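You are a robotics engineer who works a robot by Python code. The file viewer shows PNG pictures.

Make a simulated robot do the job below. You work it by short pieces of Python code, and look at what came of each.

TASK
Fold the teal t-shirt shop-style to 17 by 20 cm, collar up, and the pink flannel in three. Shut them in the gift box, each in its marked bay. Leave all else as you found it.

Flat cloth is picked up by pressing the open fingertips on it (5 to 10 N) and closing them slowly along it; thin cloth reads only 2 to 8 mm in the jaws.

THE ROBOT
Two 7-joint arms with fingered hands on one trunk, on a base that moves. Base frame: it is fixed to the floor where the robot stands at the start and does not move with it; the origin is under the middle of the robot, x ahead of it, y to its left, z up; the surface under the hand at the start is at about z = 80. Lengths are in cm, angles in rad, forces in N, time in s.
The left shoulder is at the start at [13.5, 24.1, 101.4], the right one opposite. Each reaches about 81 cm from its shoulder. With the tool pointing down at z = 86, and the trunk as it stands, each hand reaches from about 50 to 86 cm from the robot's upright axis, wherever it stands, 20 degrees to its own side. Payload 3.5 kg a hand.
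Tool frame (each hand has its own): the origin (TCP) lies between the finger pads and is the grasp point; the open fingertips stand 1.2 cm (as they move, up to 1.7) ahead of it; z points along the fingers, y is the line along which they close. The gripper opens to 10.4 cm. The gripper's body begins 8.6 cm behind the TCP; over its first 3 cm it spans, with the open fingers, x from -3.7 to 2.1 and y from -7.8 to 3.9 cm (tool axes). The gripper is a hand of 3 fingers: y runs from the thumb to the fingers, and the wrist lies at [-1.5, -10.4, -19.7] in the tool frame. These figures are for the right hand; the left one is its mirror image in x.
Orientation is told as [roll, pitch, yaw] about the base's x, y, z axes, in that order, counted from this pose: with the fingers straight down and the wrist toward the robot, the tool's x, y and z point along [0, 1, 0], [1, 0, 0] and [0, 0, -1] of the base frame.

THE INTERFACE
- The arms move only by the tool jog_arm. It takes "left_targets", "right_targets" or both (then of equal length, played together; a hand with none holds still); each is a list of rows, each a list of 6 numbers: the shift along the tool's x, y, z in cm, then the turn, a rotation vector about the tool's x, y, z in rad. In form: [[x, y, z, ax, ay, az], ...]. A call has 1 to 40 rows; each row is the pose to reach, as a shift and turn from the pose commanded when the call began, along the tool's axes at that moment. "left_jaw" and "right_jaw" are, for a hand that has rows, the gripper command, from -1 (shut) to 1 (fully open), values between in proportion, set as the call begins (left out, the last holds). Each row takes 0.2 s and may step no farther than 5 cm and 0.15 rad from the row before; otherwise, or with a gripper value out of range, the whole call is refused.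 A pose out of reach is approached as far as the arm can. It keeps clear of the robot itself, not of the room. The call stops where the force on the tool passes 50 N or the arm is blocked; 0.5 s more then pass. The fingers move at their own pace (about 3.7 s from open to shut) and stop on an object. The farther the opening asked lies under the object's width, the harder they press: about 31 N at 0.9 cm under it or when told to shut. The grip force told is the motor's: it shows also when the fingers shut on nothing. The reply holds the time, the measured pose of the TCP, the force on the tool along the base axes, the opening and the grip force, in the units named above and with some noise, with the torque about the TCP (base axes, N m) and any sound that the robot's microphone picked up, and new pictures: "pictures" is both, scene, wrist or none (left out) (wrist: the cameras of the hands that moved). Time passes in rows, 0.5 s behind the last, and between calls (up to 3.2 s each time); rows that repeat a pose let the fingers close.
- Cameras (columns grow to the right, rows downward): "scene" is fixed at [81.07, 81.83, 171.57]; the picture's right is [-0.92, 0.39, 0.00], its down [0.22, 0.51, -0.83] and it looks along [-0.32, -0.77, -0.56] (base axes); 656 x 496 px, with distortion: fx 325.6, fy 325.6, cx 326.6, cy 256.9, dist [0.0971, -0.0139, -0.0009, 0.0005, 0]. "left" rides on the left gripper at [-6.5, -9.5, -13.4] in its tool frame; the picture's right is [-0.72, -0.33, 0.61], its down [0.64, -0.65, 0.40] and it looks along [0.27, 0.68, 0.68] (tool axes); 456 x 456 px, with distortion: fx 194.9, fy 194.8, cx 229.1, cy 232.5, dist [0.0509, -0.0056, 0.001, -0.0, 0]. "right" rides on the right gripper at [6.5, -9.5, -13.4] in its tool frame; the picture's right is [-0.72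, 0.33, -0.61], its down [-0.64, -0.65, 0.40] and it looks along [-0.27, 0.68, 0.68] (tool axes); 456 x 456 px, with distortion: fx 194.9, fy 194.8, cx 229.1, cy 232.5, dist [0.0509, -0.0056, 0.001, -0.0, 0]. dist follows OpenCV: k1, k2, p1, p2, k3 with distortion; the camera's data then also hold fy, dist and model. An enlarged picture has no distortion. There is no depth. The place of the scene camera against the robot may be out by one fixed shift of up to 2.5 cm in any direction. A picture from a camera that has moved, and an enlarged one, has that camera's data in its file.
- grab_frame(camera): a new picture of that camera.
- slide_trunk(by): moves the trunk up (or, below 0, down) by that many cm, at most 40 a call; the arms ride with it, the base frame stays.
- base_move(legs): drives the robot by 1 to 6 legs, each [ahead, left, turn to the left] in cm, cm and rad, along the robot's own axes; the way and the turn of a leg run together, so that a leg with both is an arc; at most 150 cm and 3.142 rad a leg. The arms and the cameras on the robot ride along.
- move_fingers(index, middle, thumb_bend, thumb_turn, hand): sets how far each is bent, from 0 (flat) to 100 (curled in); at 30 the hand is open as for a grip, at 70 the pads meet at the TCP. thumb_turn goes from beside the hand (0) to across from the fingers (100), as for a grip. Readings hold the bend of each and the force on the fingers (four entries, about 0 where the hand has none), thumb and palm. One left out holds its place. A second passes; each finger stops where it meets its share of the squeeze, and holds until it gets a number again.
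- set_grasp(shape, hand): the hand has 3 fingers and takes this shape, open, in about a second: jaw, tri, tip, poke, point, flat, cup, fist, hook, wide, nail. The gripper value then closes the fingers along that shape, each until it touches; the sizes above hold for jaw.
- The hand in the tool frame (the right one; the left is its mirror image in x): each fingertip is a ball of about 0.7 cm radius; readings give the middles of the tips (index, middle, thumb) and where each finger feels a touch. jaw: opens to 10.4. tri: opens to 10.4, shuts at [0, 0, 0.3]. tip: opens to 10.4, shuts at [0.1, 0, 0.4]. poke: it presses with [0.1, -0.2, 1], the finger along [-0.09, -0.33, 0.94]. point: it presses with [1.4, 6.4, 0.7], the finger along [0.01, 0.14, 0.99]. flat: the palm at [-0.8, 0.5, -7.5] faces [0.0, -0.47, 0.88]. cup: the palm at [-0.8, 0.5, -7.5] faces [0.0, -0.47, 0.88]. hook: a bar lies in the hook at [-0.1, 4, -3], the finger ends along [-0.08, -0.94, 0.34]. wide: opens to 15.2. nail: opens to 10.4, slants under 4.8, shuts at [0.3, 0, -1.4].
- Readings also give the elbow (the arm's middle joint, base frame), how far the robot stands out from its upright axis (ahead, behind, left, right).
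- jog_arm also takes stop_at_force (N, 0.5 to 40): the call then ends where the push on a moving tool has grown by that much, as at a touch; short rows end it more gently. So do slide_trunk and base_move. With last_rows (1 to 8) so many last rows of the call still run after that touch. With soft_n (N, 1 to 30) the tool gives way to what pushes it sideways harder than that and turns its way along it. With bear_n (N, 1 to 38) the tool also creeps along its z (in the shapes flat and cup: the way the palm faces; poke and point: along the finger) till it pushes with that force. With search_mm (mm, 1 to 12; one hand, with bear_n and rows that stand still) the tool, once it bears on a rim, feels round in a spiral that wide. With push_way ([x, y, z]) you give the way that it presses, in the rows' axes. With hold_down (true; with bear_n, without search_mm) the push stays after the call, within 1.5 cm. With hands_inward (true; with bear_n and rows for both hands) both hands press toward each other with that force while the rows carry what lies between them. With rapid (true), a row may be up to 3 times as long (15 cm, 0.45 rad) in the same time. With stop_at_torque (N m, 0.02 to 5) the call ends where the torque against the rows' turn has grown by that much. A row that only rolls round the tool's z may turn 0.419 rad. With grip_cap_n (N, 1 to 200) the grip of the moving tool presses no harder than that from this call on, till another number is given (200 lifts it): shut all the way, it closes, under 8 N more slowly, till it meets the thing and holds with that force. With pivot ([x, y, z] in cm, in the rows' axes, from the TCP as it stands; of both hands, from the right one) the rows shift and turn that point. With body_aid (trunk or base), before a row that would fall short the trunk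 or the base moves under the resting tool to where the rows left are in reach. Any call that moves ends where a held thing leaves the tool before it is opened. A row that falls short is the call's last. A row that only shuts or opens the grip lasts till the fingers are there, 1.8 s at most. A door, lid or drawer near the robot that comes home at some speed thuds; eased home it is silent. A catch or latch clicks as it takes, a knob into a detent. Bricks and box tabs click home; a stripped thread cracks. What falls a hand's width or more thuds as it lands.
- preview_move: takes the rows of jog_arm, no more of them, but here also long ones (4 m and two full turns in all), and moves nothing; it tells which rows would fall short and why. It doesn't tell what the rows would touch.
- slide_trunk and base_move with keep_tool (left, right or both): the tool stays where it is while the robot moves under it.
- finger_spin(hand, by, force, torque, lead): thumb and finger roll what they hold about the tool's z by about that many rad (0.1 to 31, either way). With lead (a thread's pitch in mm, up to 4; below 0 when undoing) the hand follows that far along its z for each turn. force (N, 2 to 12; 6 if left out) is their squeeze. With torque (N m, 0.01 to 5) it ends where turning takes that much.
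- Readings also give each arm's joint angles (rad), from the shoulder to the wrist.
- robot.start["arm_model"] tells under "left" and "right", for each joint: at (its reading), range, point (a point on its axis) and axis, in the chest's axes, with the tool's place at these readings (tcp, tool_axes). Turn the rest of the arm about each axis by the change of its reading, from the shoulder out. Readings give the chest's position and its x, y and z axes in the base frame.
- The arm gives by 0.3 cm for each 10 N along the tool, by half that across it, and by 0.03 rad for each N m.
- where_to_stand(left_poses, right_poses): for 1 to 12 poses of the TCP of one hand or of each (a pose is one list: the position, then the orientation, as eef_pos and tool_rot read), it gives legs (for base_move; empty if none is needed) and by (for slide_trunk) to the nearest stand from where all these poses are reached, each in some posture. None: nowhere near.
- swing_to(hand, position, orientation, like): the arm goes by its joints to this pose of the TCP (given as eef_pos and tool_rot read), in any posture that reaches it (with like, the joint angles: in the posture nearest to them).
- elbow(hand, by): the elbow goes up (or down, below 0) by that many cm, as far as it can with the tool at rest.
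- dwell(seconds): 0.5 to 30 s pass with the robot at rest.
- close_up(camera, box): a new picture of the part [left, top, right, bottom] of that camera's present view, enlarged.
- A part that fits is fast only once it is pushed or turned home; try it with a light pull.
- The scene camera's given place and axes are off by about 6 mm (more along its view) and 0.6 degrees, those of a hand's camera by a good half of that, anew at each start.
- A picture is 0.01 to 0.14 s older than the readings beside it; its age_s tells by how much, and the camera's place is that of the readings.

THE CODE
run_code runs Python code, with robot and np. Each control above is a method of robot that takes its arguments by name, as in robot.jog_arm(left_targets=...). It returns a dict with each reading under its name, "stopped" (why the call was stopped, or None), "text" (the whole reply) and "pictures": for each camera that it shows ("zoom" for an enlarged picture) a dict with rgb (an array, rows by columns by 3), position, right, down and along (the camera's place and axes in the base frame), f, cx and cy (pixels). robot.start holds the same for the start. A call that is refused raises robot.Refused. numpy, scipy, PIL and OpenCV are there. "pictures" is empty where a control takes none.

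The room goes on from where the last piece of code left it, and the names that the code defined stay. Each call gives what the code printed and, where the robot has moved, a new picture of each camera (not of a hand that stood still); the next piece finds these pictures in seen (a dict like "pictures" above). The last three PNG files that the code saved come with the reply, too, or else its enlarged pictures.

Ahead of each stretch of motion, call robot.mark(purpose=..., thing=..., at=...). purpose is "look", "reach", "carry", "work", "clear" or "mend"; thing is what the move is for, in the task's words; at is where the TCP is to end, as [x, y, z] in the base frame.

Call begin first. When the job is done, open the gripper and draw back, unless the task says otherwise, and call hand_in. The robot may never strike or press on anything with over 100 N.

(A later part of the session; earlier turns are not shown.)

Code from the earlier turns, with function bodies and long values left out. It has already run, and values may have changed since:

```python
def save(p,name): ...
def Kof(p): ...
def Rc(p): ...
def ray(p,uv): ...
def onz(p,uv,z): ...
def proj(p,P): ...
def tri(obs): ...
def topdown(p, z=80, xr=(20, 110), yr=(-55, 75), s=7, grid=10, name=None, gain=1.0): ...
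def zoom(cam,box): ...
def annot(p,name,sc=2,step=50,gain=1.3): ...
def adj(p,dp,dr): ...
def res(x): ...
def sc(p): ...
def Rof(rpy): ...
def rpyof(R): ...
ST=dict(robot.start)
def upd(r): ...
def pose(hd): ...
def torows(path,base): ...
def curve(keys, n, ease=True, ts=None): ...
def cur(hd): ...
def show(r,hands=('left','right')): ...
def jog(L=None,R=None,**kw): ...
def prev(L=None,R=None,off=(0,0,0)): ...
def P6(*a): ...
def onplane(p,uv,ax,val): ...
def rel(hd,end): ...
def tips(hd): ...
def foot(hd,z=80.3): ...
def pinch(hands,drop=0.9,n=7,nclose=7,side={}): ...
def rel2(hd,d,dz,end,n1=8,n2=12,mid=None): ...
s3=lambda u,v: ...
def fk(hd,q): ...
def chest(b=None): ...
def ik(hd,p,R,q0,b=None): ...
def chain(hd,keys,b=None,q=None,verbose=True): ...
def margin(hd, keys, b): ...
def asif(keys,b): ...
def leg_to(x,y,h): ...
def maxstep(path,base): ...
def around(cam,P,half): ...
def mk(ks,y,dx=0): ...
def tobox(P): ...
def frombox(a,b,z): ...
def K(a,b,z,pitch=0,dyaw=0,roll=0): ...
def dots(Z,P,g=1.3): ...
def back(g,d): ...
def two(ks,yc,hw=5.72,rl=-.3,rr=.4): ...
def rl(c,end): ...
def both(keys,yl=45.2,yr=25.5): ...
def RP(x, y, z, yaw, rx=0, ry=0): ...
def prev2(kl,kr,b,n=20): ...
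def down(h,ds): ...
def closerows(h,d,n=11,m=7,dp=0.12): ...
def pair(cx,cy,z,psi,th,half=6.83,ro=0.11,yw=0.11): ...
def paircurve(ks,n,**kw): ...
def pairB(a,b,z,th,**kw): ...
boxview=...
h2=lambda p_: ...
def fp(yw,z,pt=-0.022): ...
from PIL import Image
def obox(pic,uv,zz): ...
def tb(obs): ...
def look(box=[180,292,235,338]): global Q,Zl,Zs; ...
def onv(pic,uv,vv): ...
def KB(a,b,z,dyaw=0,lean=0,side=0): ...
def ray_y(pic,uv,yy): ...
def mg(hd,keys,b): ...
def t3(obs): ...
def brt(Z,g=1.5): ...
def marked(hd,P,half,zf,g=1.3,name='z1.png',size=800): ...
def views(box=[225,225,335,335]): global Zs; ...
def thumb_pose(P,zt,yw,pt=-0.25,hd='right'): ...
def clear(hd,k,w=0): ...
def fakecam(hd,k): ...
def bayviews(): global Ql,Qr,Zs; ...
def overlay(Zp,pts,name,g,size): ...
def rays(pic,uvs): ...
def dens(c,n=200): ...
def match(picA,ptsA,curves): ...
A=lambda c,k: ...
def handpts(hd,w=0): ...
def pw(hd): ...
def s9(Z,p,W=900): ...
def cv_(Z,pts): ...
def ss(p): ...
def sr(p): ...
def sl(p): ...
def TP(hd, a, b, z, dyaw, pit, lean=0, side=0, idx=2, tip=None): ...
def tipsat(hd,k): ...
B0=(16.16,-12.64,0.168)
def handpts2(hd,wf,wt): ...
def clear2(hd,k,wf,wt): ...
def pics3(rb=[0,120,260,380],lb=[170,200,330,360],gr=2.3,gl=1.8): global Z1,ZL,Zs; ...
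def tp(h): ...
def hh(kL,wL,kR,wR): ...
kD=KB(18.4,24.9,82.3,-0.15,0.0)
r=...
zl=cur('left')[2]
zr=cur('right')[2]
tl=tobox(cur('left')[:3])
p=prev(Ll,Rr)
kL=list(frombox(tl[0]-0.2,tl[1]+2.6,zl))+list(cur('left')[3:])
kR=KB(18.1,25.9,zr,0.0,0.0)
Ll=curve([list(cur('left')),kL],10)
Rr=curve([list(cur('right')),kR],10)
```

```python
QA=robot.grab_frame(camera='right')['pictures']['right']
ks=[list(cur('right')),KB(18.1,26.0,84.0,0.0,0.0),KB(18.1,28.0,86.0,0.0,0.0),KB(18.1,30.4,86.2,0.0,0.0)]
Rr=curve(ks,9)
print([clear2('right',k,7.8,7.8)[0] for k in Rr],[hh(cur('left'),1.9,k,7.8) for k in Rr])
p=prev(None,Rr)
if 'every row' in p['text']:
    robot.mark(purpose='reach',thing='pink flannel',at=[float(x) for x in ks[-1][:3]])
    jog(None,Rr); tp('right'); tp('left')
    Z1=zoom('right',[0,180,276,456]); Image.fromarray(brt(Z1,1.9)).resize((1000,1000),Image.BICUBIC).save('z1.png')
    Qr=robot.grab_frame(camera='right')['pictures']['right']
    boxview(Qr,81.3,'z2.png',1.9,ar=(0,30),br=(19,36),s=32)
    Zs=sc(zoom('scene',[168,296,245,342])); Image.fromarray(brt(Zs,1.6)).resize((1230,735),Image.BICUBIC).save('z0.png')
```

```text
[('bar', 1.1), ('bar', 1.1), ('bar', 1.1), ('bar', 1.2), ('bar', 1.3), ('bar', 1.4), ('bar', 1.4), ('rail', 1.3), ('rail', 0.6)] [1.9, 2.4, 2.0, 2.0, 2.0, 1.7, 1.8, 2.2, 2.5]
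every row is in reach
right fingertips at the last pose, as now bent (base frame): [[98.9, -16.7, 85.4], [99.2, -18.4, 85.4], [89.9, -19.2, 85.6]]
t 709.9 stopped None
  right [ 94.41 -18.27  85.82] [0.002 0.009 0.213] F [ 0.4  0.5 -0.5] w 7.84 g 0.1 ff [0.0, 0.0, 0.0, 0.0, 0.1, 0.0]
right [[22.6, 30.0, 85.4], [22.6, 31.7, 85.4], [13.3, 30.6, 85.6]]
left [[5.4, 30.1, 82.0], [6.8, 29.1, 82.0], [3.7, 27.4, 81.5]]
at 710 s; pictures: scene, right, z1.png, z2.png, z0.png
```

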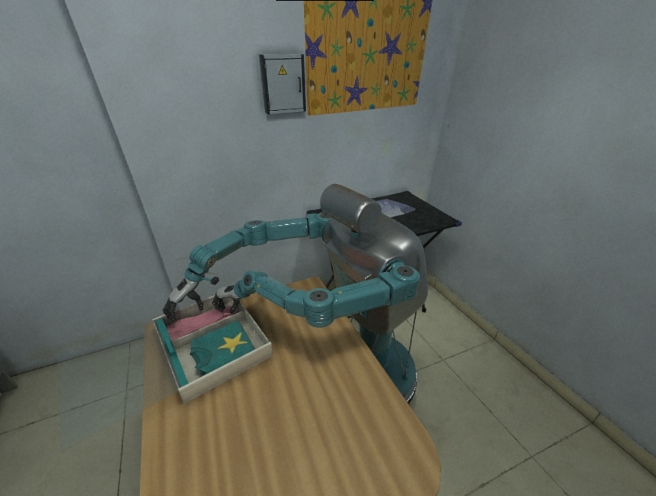

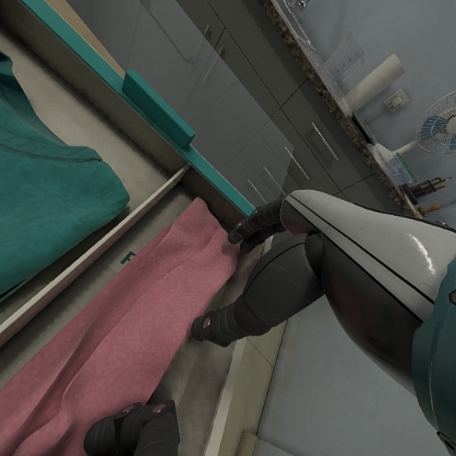

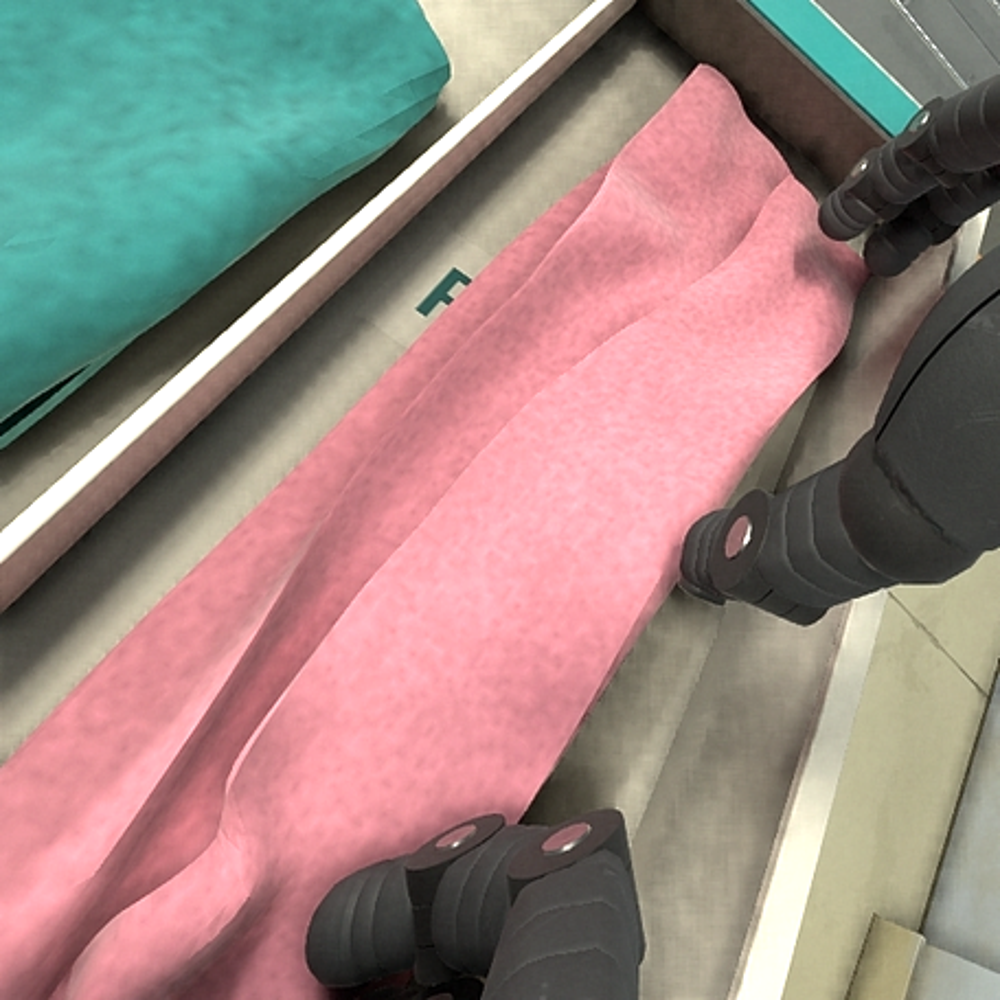

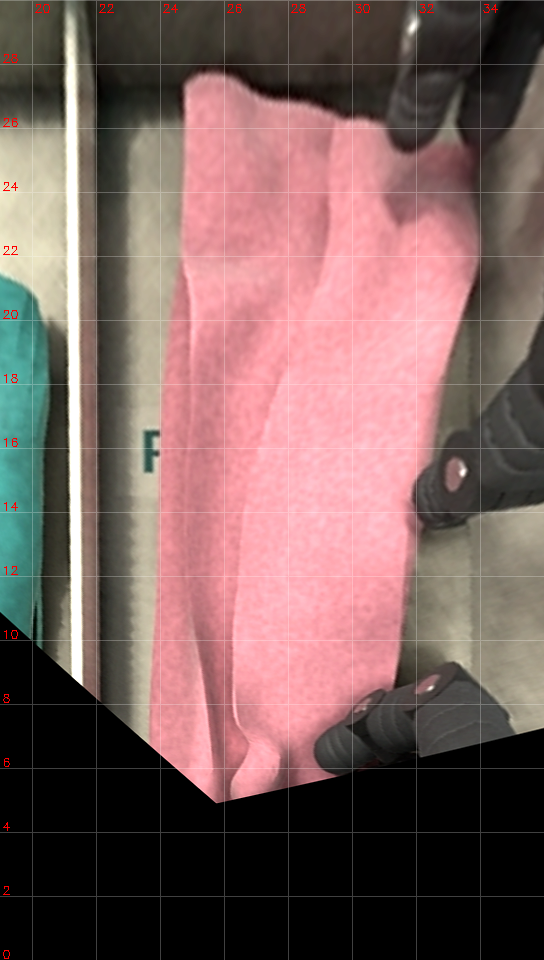

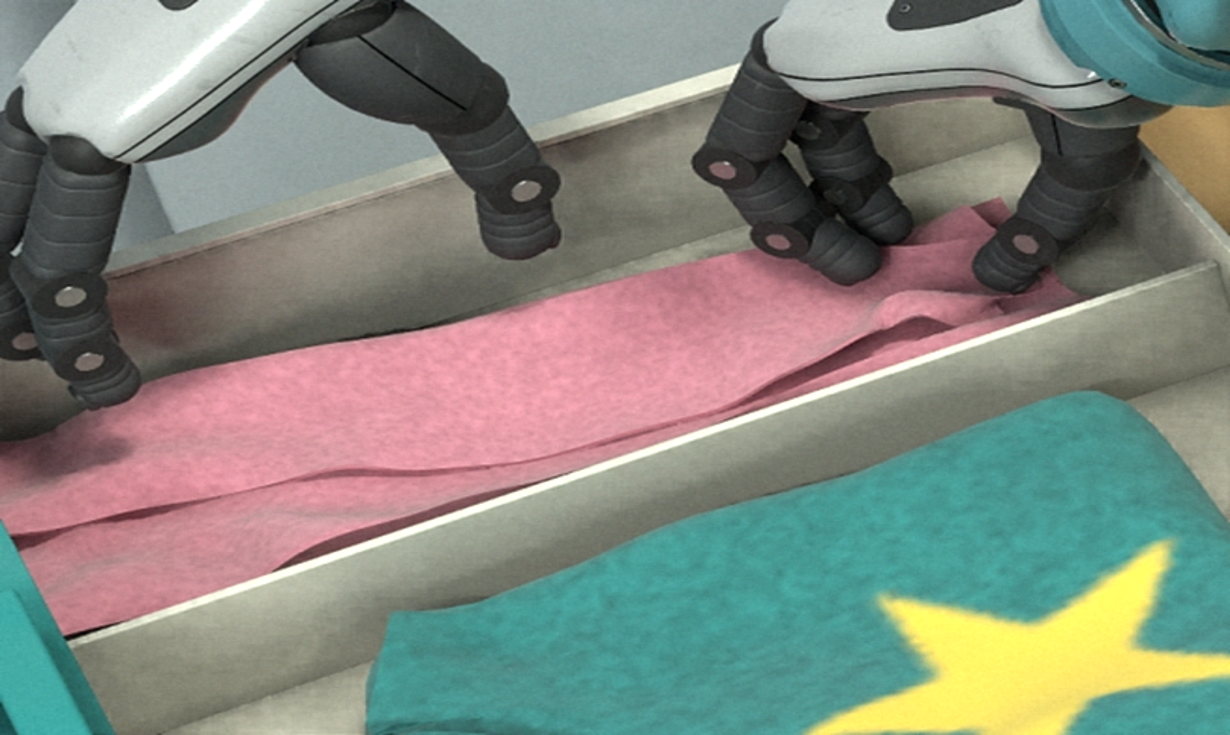

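```python
ks=[list(cur('right')),KB(17.7,30.4,83.6,0.0,0.0),KB(17.7,30.0,82.45,0.0,0.0),KB(17.9,28.8,82.2,0.0,0.0),KB(18.1,27.6,82.2,0.0,0.0)]
Rr=curve(ks,14)
print([clear2('right',k,7.8,7.8)[0] for k in Rr],[hh(cur('left'),1.9,k,7.8) for k in Rr])
p=prev(None,Rr)
def look2():
    global Z1,Qr,Zs
    Z1=zoom('right',[0,180,276,456]); Image.fromarray(brt(Z1,1.9)).resize((1000,1000),Image.BICUBIC).save('z1.png')
    Qr=robot.grab_frame(camera='right')['pictures']['right']
    boxview(Qr,81.3,'z2.png',1.9,ar=(0,30),br=(19,36),s=32)
    Zs=sc(zoom('scene',[168,296,245,342])); Image.fromarray(brt(Zs,1.6)).resize((1230,735),Image.BICUBIC).save('z0.png')
if 'every row' in p['text']:
    robot.mark(purpose='work',thing='pink flannel',at=[float(x) for x in ks[-1][:3]])
    jog(None,Rr); tp('right'); tp('left'); look2()
```

```text
[('rail', 0.5), ('rail', 0.5), ('rail', 0.5), ('rail', 0.6), ('rail', 0.6), ('rail', 0.7), ('rail', 0.8), ('rail', 1.0), ('rail', 1.4), ('bar', 1.3), ('bar', 1.3), ('bar', 1.2), ('bar', 1.2), ('bar', 1.1)] [2.2, 2.1, 2.1, 2.2, 2.4, 2.1, 1.8, 1.7, 1.6, 1.5, 1.4, 1.5, 1.7, 1.7]
every row is in reach
right fingertips at the last pose, as now bent (base frame): [[98.4, -13.8, 81.8], [98.7, -15.5, 81.8], [89.4, -16.3, 81.9]]
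t 713.2 stopped None
  right [ 93.92 -15.34  82.19] [-0.004  0.002  0.204] F [-0.3  0.3  0.1] w 7.84 g 0.0 ff [0.1, 0.0, 0.1, 0.1, 0.0, 0.1]
right [[22.8, 27.1, 81.8], [22.8, 28.8, 81.8], [13.5, 27.6, 81.9]]
left [[5.4, 30.1, 82.1], [6.8, 29.1, 82.1], [3.7, 27.4, 81.5]]
at 713 s; pictures: scene, right, z1.png, z2.png, z0.png
```

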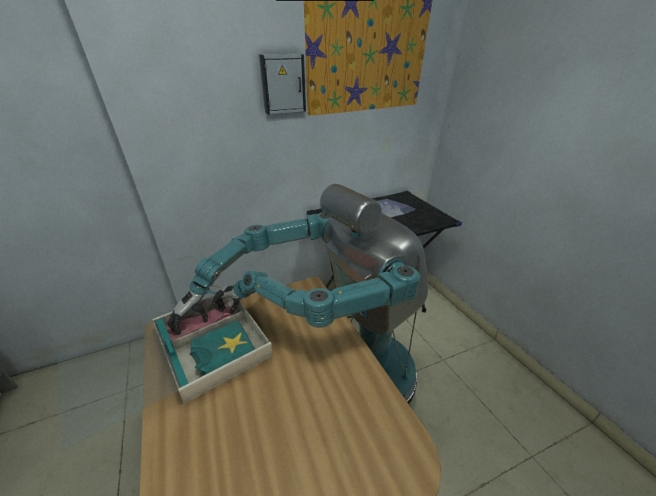

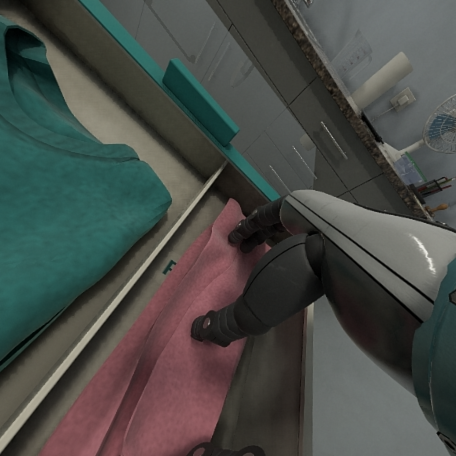

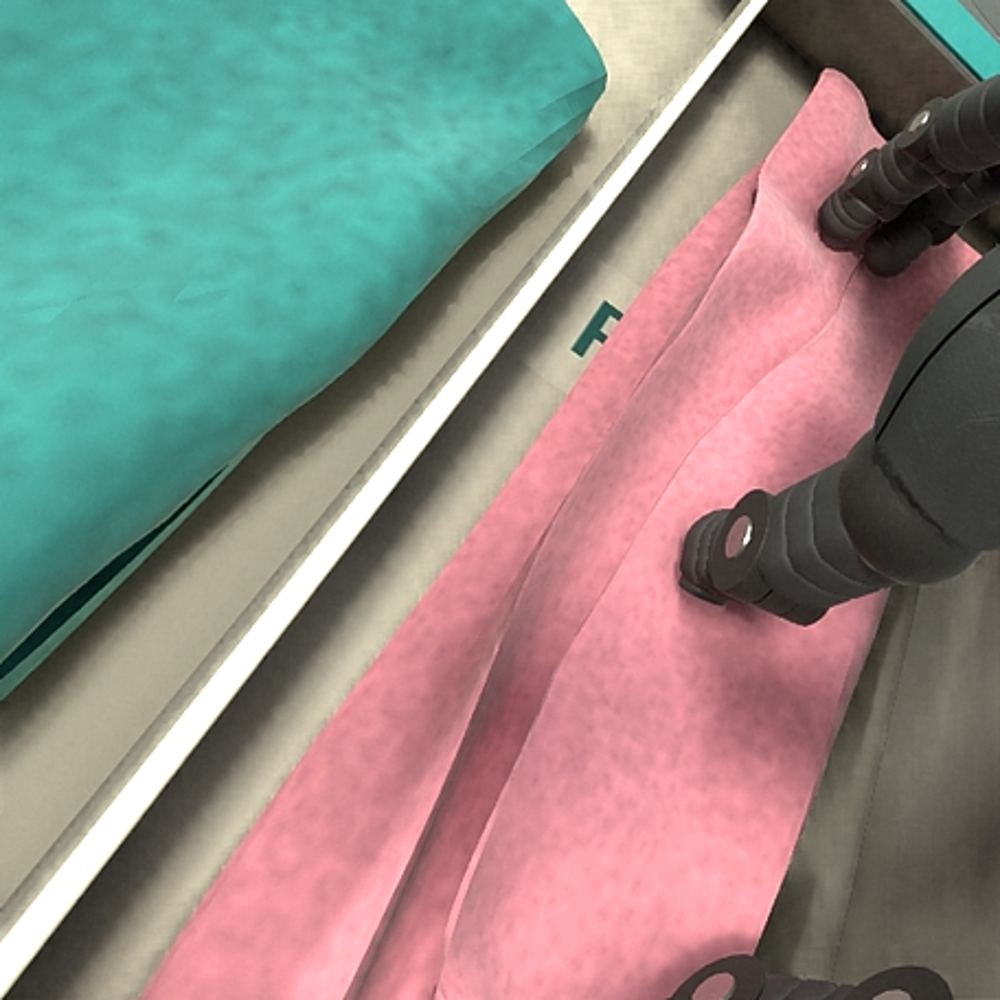

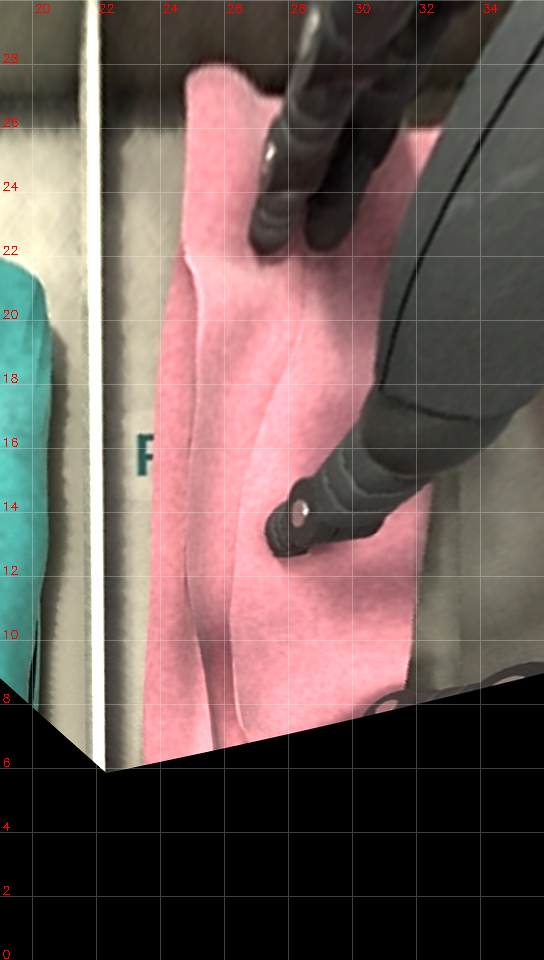

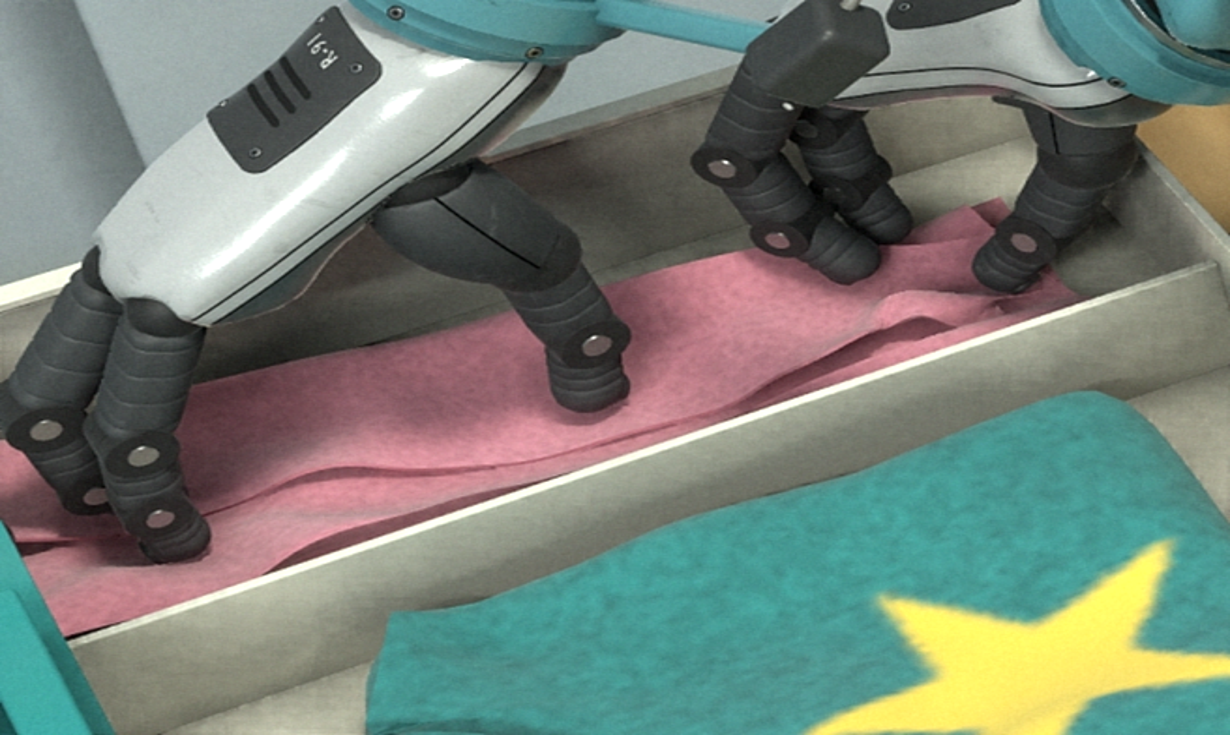

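```python
ks=[list(cur('right')),KB(18.0,27.6,85.0,0.05,0.0),KB(17.2,27.8,87.6,0.55,0.1),KB(15.2,28.6,87.2,1.2,0.2)]
Rr=curve(ks,15)
ws=np.clip(7.8-0.56*(np.arange(15)-0.5),2.4,7.8)
print([clear('right',k,w)[:2] for k,w in zip(Rr,ws)],[hh(cur('left'),1.9,k,w) for k,w in zip(Rr,ws)])
p=prev(None,Rr)
if 'every row' in p['text']:
    robot.mark(purpose='reach',thing='pink flannel',at=[float(x) for x in ks[-1][:3]])
    jog(None,Rr[:3]); jog(None,Rr[3:],right_jaw=-0.52); tp('right'); tp('left')
    Z1=zoom('right',[0,150,300,450]); Image.fromarray(brt(Z1,2.3)).resize((1000,1000),Image.BICUBIC).save('z1.png')
    Qr=robot.grab_frame(camera='right')['pictures']['right']
    boxview(Qr,81.0,'z2.png',2.2,ar=(0,30),br=(19,36),s=32)
    Zs=sc(zoom('scene',[168,296,245,342])); Image.fromarray(brt(Zs,1.6)).resize((1230,735),Image.BICUBIC).save('z0.png')
```

```text
[('bar', 1.0), ('bar', 1.3), ('bar', 1.7), ('bar', 2.2), ('bar', 2.8), ('rail', 3.3), ('rail', 3.1), ('rail', 2.9), ('rail', 2.7), ('rail', 2.6), ('rail', 2.5), ('rail', 2.3), ('rail', 2.1), ('rail', 1.9), ('rail', 1.8)] [2.3, 1.6, 1.0, 1.0, 2.0, 2.2, 1.4, 1.5, 1.1, 2.3, 2.6, 2.9, 3.0, 3.0, 3.2]
every row is in reach
right fingertips at the last pose, as now bent (base frame): [[91.5, -12.3, 87.0], [93.1, -12.6, 87.4], [90.6, -21.6, 86.6]]
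t 714.2 stopped None
  right [ 93.69 -15.35  85.33] [ 0.002 -0.007  0.284] F [ 0.5  0.5 -0.5] w 7.84 g 0.1 ff [0.0, 0.0, 0.1, 0.0, 0.0, 0.0]
t 717.2 stopped None
  right [ 91.3 -16.9  87.2] [-0.188 -0.073  1.421] F [-0.1  0.3  0.2] w 2.48 g 0.1 ff [0.0, 0.1, 0.0, 0.1, 0.0, 0.0]
right [[15.4, 26.6, 86.8], [17.1, 27.2, 87.2], [14.6, 30.5, 86.8]]
left [[5.1, 29.8, 82.0], [6.6, 28.8, 82.0], [3.9, 27.7, 81.6]]
at 717 s; pictures: scene, right, z1.png, z2.png, z0.png
```

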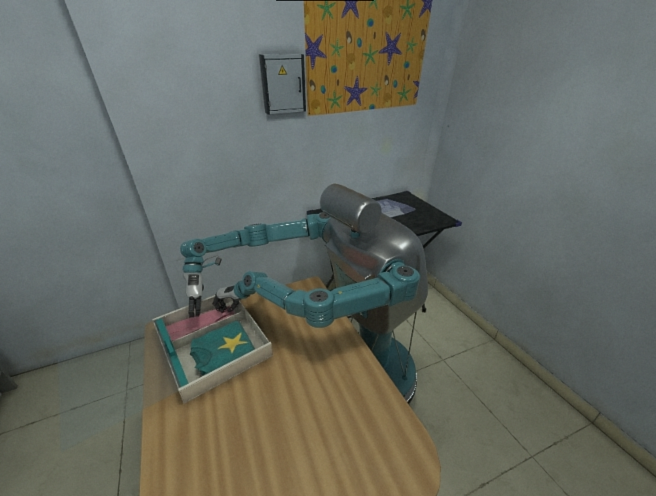

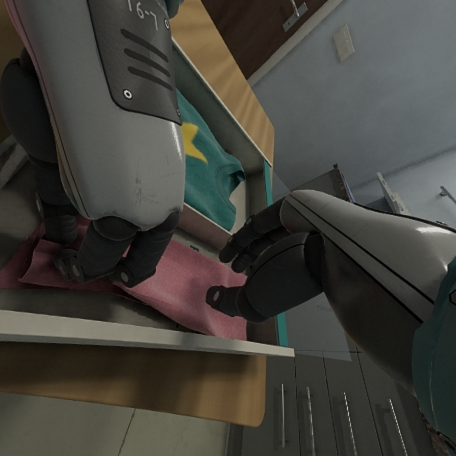

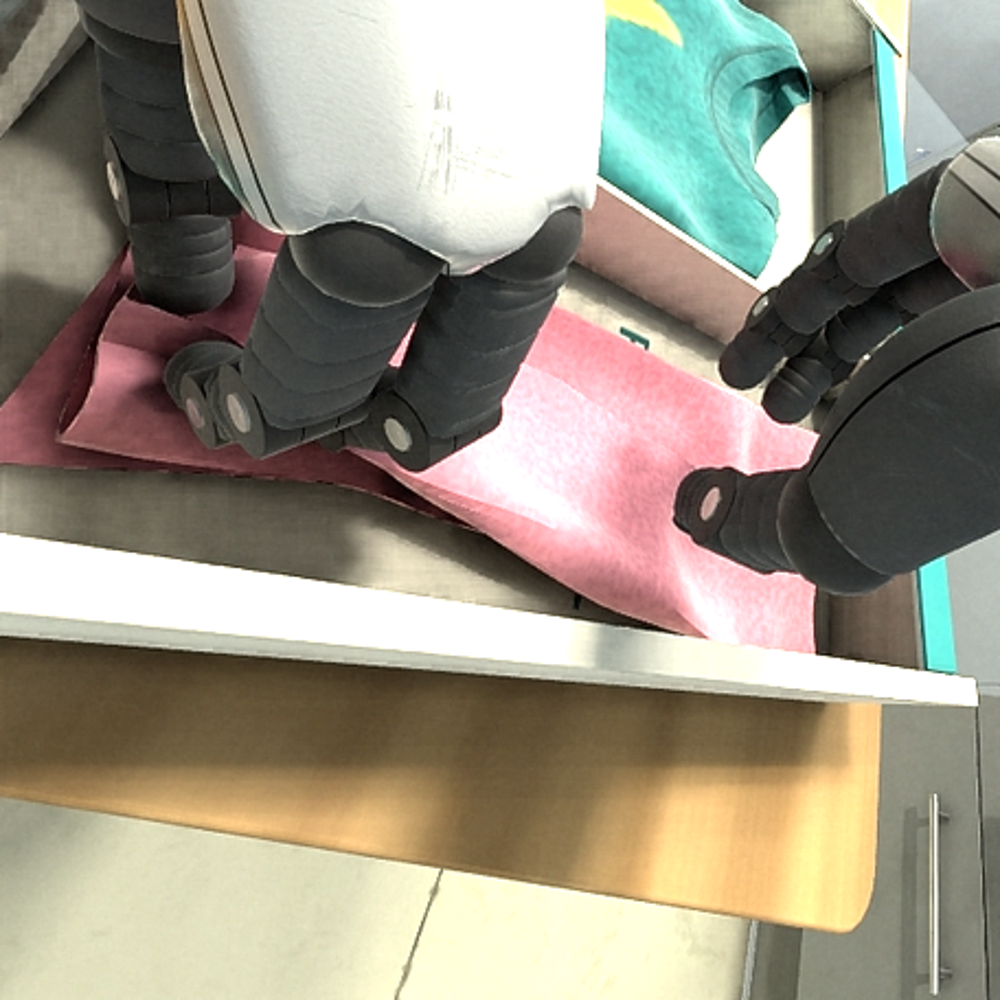

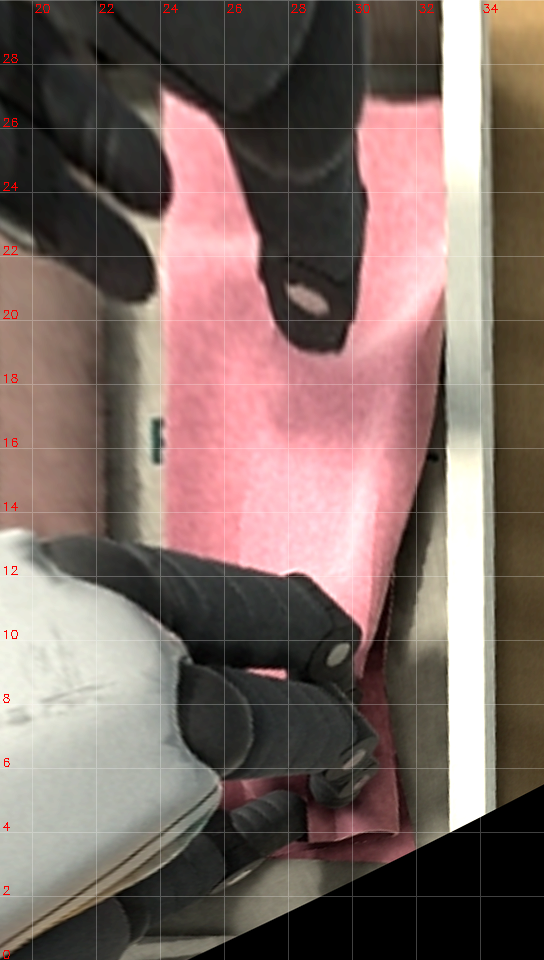

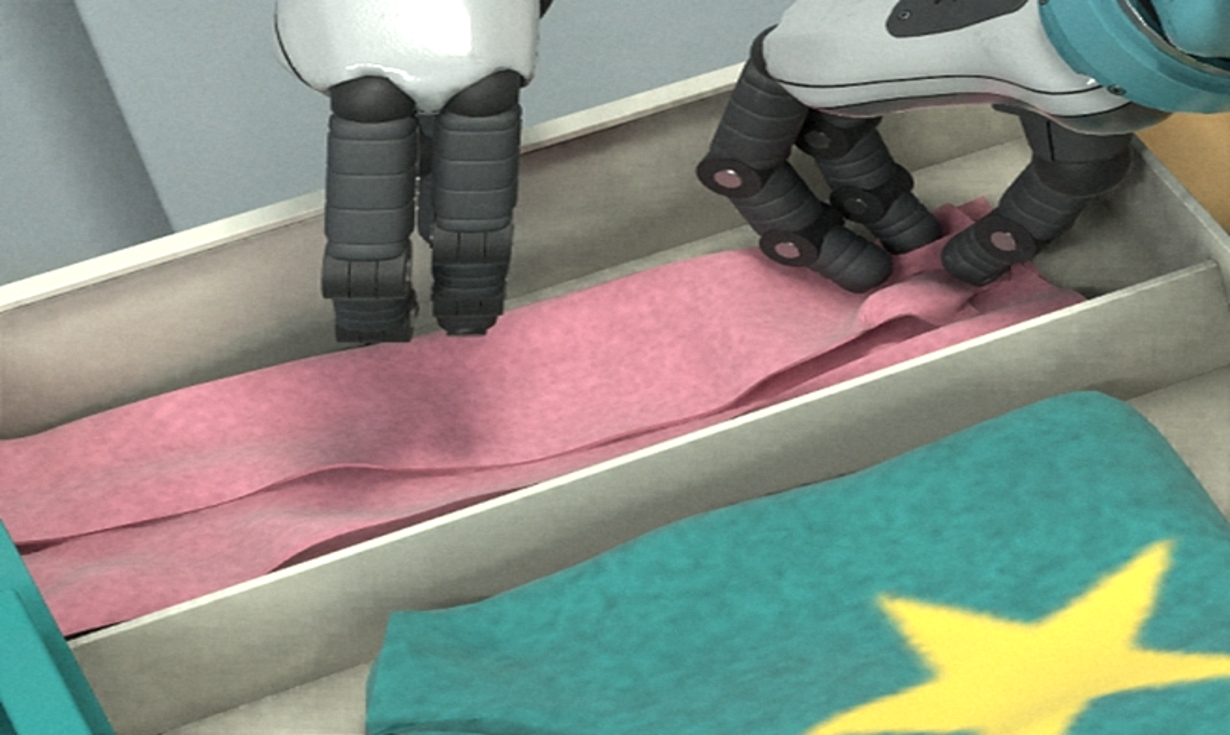

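```python
print(ST['left_fingertips'],ST['left_bend'],ST['left_width'],ST['left_ft_force'])
th=tobox(tips('left')[2])
for dy in (-0.95,-1.1,-1.25):
    for ln in (0.0,0.1):
        k=TP('left',th[0]+0.2,th[1],81.5,dy,-0.03,ln)
        e=tobox(np.array(k[:3])+Rof(k[3:])@np.array([0,-4.4,0.28]))
        print(dy,ln,tipsat('left',k),'end',np.round(e,1),clear2('left',k,1.1,1.1),clear2('left',k,1.1,7.4),mg('left',[k],B0),hh(k,1.1,cur('right'),2.5))
```

```text
[[-0.64, 1.11, 0.18], [1.14, 1.43, 0.26], [-0.09, -1.3, 0.1]] [70.0, 65.0, 63.0, 100.0] 1.93 [0.1, 0.7, 0.0]
-0.95 0.0 [[5.0, 30.0, 81.5], [6.7, 29.2, 81.4], [4.1, 27.7, 81.5]] end [ 2.3 25.1 81.2] [('rail', 0.5), ('right', 1.1)] [('front', 0.5), ('rail', 0.5)] (0.0, 54.2, 0.23) 2.6
-0.95 0.1 [[5.0, 30.0, 81.6], [6.7, 29.2, 81.7], [4.1, 27.7, 81.5]] end [ 2.4 25.1 81.1] [('rail', 0.5), ('front', 1.1)] [('front', 0.3), ('rail', 0.5)] (0.0, 52.7, 0.27) 3.0
-1.1 0.0 [[4.7, 30.1, 81.5], [6.4, 29.6, 81.4], [4.1, 27.7, 81.5]] end [ 2.8 24.9 81.2] [('rail', 0.3), ('right', 0.9)] [('rail', 0.3), ('right', 0.9)] (0.0, 54.9, 0.22) 2.3
-1.1 0.1 [[4.7, 30.1, 81.6], [6.4, 29.6, 81.7], [4.1, 27.7, 81.5]] end [ 2.8 24.9 81.1] [('rail', 0.3), ('right', 0.9)] [('rail', 0.3), ('front', 0.7)] (0.0, 53.4, 0.27) 2.9
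-1.25 0.0 [[4.3, 30.1, 81.5], [6.1, 29.9, 81.4], [4.1, 27.7, 81.5]] end [ 3.2 24.7 81.2] [('rail', 0.1), ('right', 0.7)] [('rail', 0.1), ('right', 0.7)] (0.0, 55.9, 0.18) 2.0
-1.25 0.1 [[4.3, 30.1, 81.5], [6.1, 29.9, 81.6], [4.1, 27.7, 81.5]] end [ 3.2 24.7 81.1] [('rail', 0.1), ('right', 0.7)] [('rail', 0.1), ('right', 0.7)] (0.0, 54.3, 0.25) 3.0
at 717 s; pictures: none, as the robot has not moved
```

```python
k=TP('left',4.9,29.8,81.5,-1.1,-0.03,0.04,0,tip=[-0.6,1.63,0.35])
print(clear2('left',k,1.9,1.9),clear2('left',k,1.9,7.2),hh(k,1.9,cur('right'),2.5))
Ll=curve([list(cur('left')),k],7)
p=prev(Ll,None)
if 'every row' in p['text']:
    robot.mark(purpose='work',thing='pink flannel',at=[float(x) for x in k[:3]])
    r=jog(Ll+[Ll[-1]]*2,None,left_jaw=-0.64,bear_n=5); tp('left'); print(r['left_bend'],r['left_ft_torque'],r.get('left_touch'))
    r=upd(robot.move_fingers(thumb_bend=43,hand='left'));show(r,['left']);tp('left'); print(r['left_bend'],r['left_ft_torque'],r.get('left_touch'))
    pics3(rb=[0,170,220,390])
```

```text
[('rail', 0.8), ('right', 1.3)] [('rail', 0.8), ('div', 0.8)] 2.9
every row is in reach
left fingertips at the last pose, as now bent (base frame): [[80.9, -19.7, 81.7], [82.6, -19.0, 81.7], [80.2, -18.0, 81.7]]
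t 719.4 stopped None
  left [ 80.91 -18.72  81.75] [ 0.028 -0.054 -0.89 ] F [ 1.5 -0.9  5.3] w 1.44 g 0.5 ff [0.0, 0.0, 0.0, 0.0, 0.1, 0.0]
left [[4.8, 29.6, 81.4], [6.3, 28.9, 81.5], [4.1, 27.1, 81.4]]
[66.0, 65.0, 64.0, 100.0] [-0.1, -0.01, -0.02] None
t 720.4 stopped None
  left [ 80.87 -18.78  81.85] [ 0.03  -0.045 -0.89 ] F [ 1.4 -2.1  6.9] w 3.53 g 0.0 ff [0.0, 0.1, 0.1, 0.1, 0.0, 0.0]
left [[4.8, 29.6, 81.5], [6.2, 28.9, 81.6], [3.4, 24.7, 81.4]]
[66.0, 66.0, 50.0, 100.0] [0.14, 0.11, -0.02] None
at 720 s; pictures: scene, left, z1.png, z0.png, z4.png
```

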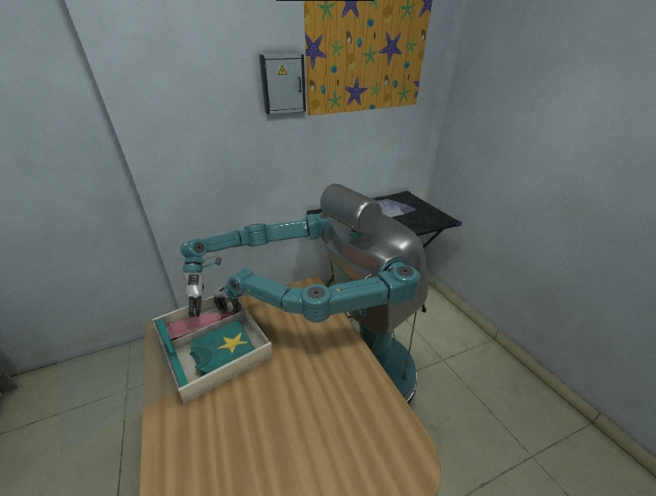

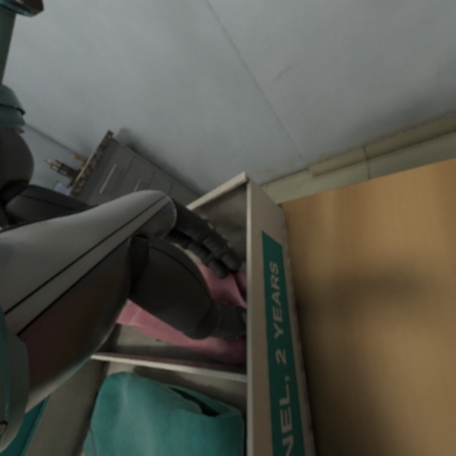

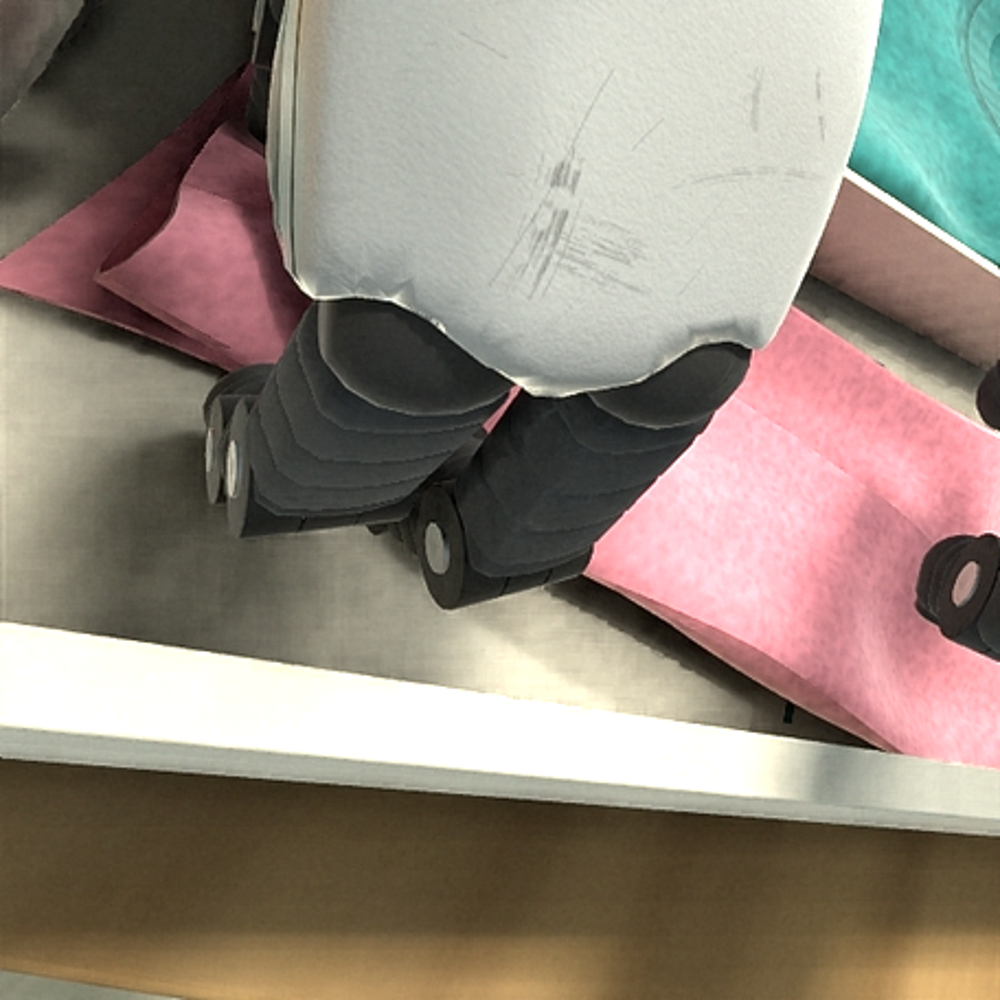

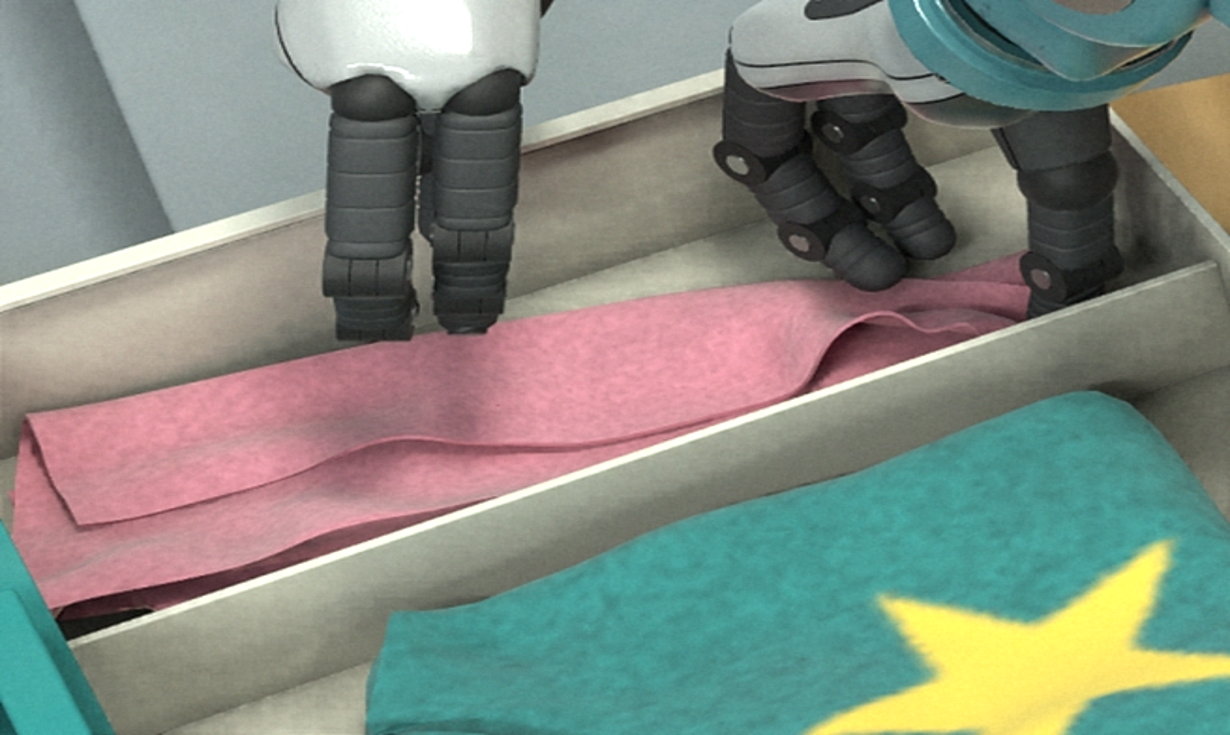

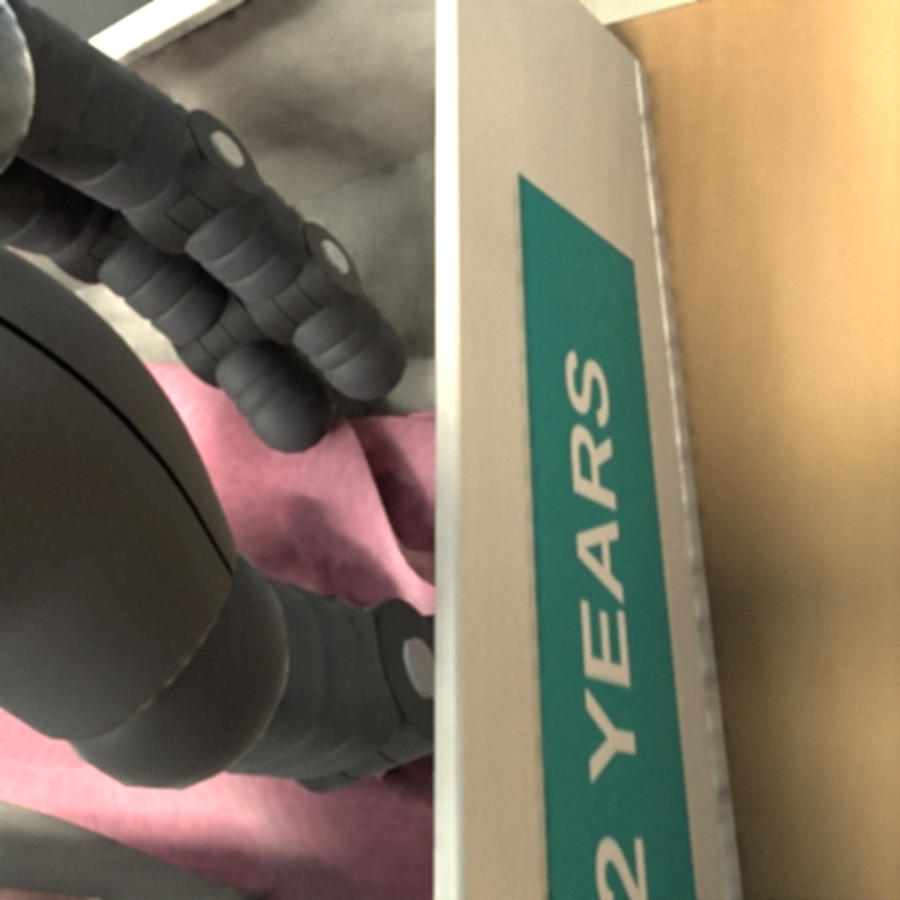

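```python
kU=KB(4.6,26.3,85.2,-1.2,0.03)
ks=[list(cur('left')),list(cur('left')+np.array([0,0,1.3,0,0,0])),kU]
Ll=curve(ks,7)
print([clear2('left',k,1.3,7)[0] for k in Ll])
p=prev(Ll,None)
if 'every row' in p['text']:
    robot.mark(purpose='mend',thing='pink flannel',at=[float(x) for x in kU[:3]])
    jog(Ll[:3],None); r=jog(Ll[3:]+[Ll[-1]]*2,None,left_jaw=-0.7); tp('left'); print(r['left_ft_torque'],r['left_fingertips'])
    pics3(rb=[0,170,220,390])
```

```text
[('rail', 0.7), ('rail', 0.7), ('front', 1.0), ('div', 0.9), ('div', 0.7), ('div', 0.5), ('div', 0.2)]
every row is in reach
left fingertips at the last pose, as now bent (base frame): [[80.5, -18.1, 84.4], [82.0, -17.2, 84.6], [78.7, -13.4, 84.5]]
t 721.5 stopped stopped in row 3 (left hand): the held thing left the tool; the commanded pose is now the measured one
  left [ 80.83 -18.5   83.54] [ 0.028 -0.044 -0.899] F [ 0.3  0.4 -0.4] w 4.09 g 0.1 ff [0.0, 0.1, 0.1, 0.1, 0.0, 0.1]
t 722.9 stopped None
  left [ 80.38 -16.88  85.21] [ 0.031 -0.012 -0.988] F [-0.1  0.3 -0.2] w 1.4 g 0.1 ff [0.0, 0.0, 0.1, 0.1, 0.0, 0.1]
left [[4.6, 27.6, 84.8], [6.2, 27.2, 84.9], [4.1, 25.1, 85.0]]
[-0.04, -0.02, -0.01] [[-0.55, 1.24, 0.42], [1.11, 1.4, 0.4], [-0.02, -1.34, 0.23]]
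at 723 s; pictures: scene, left, z1.png, z0.png, z4.png
```

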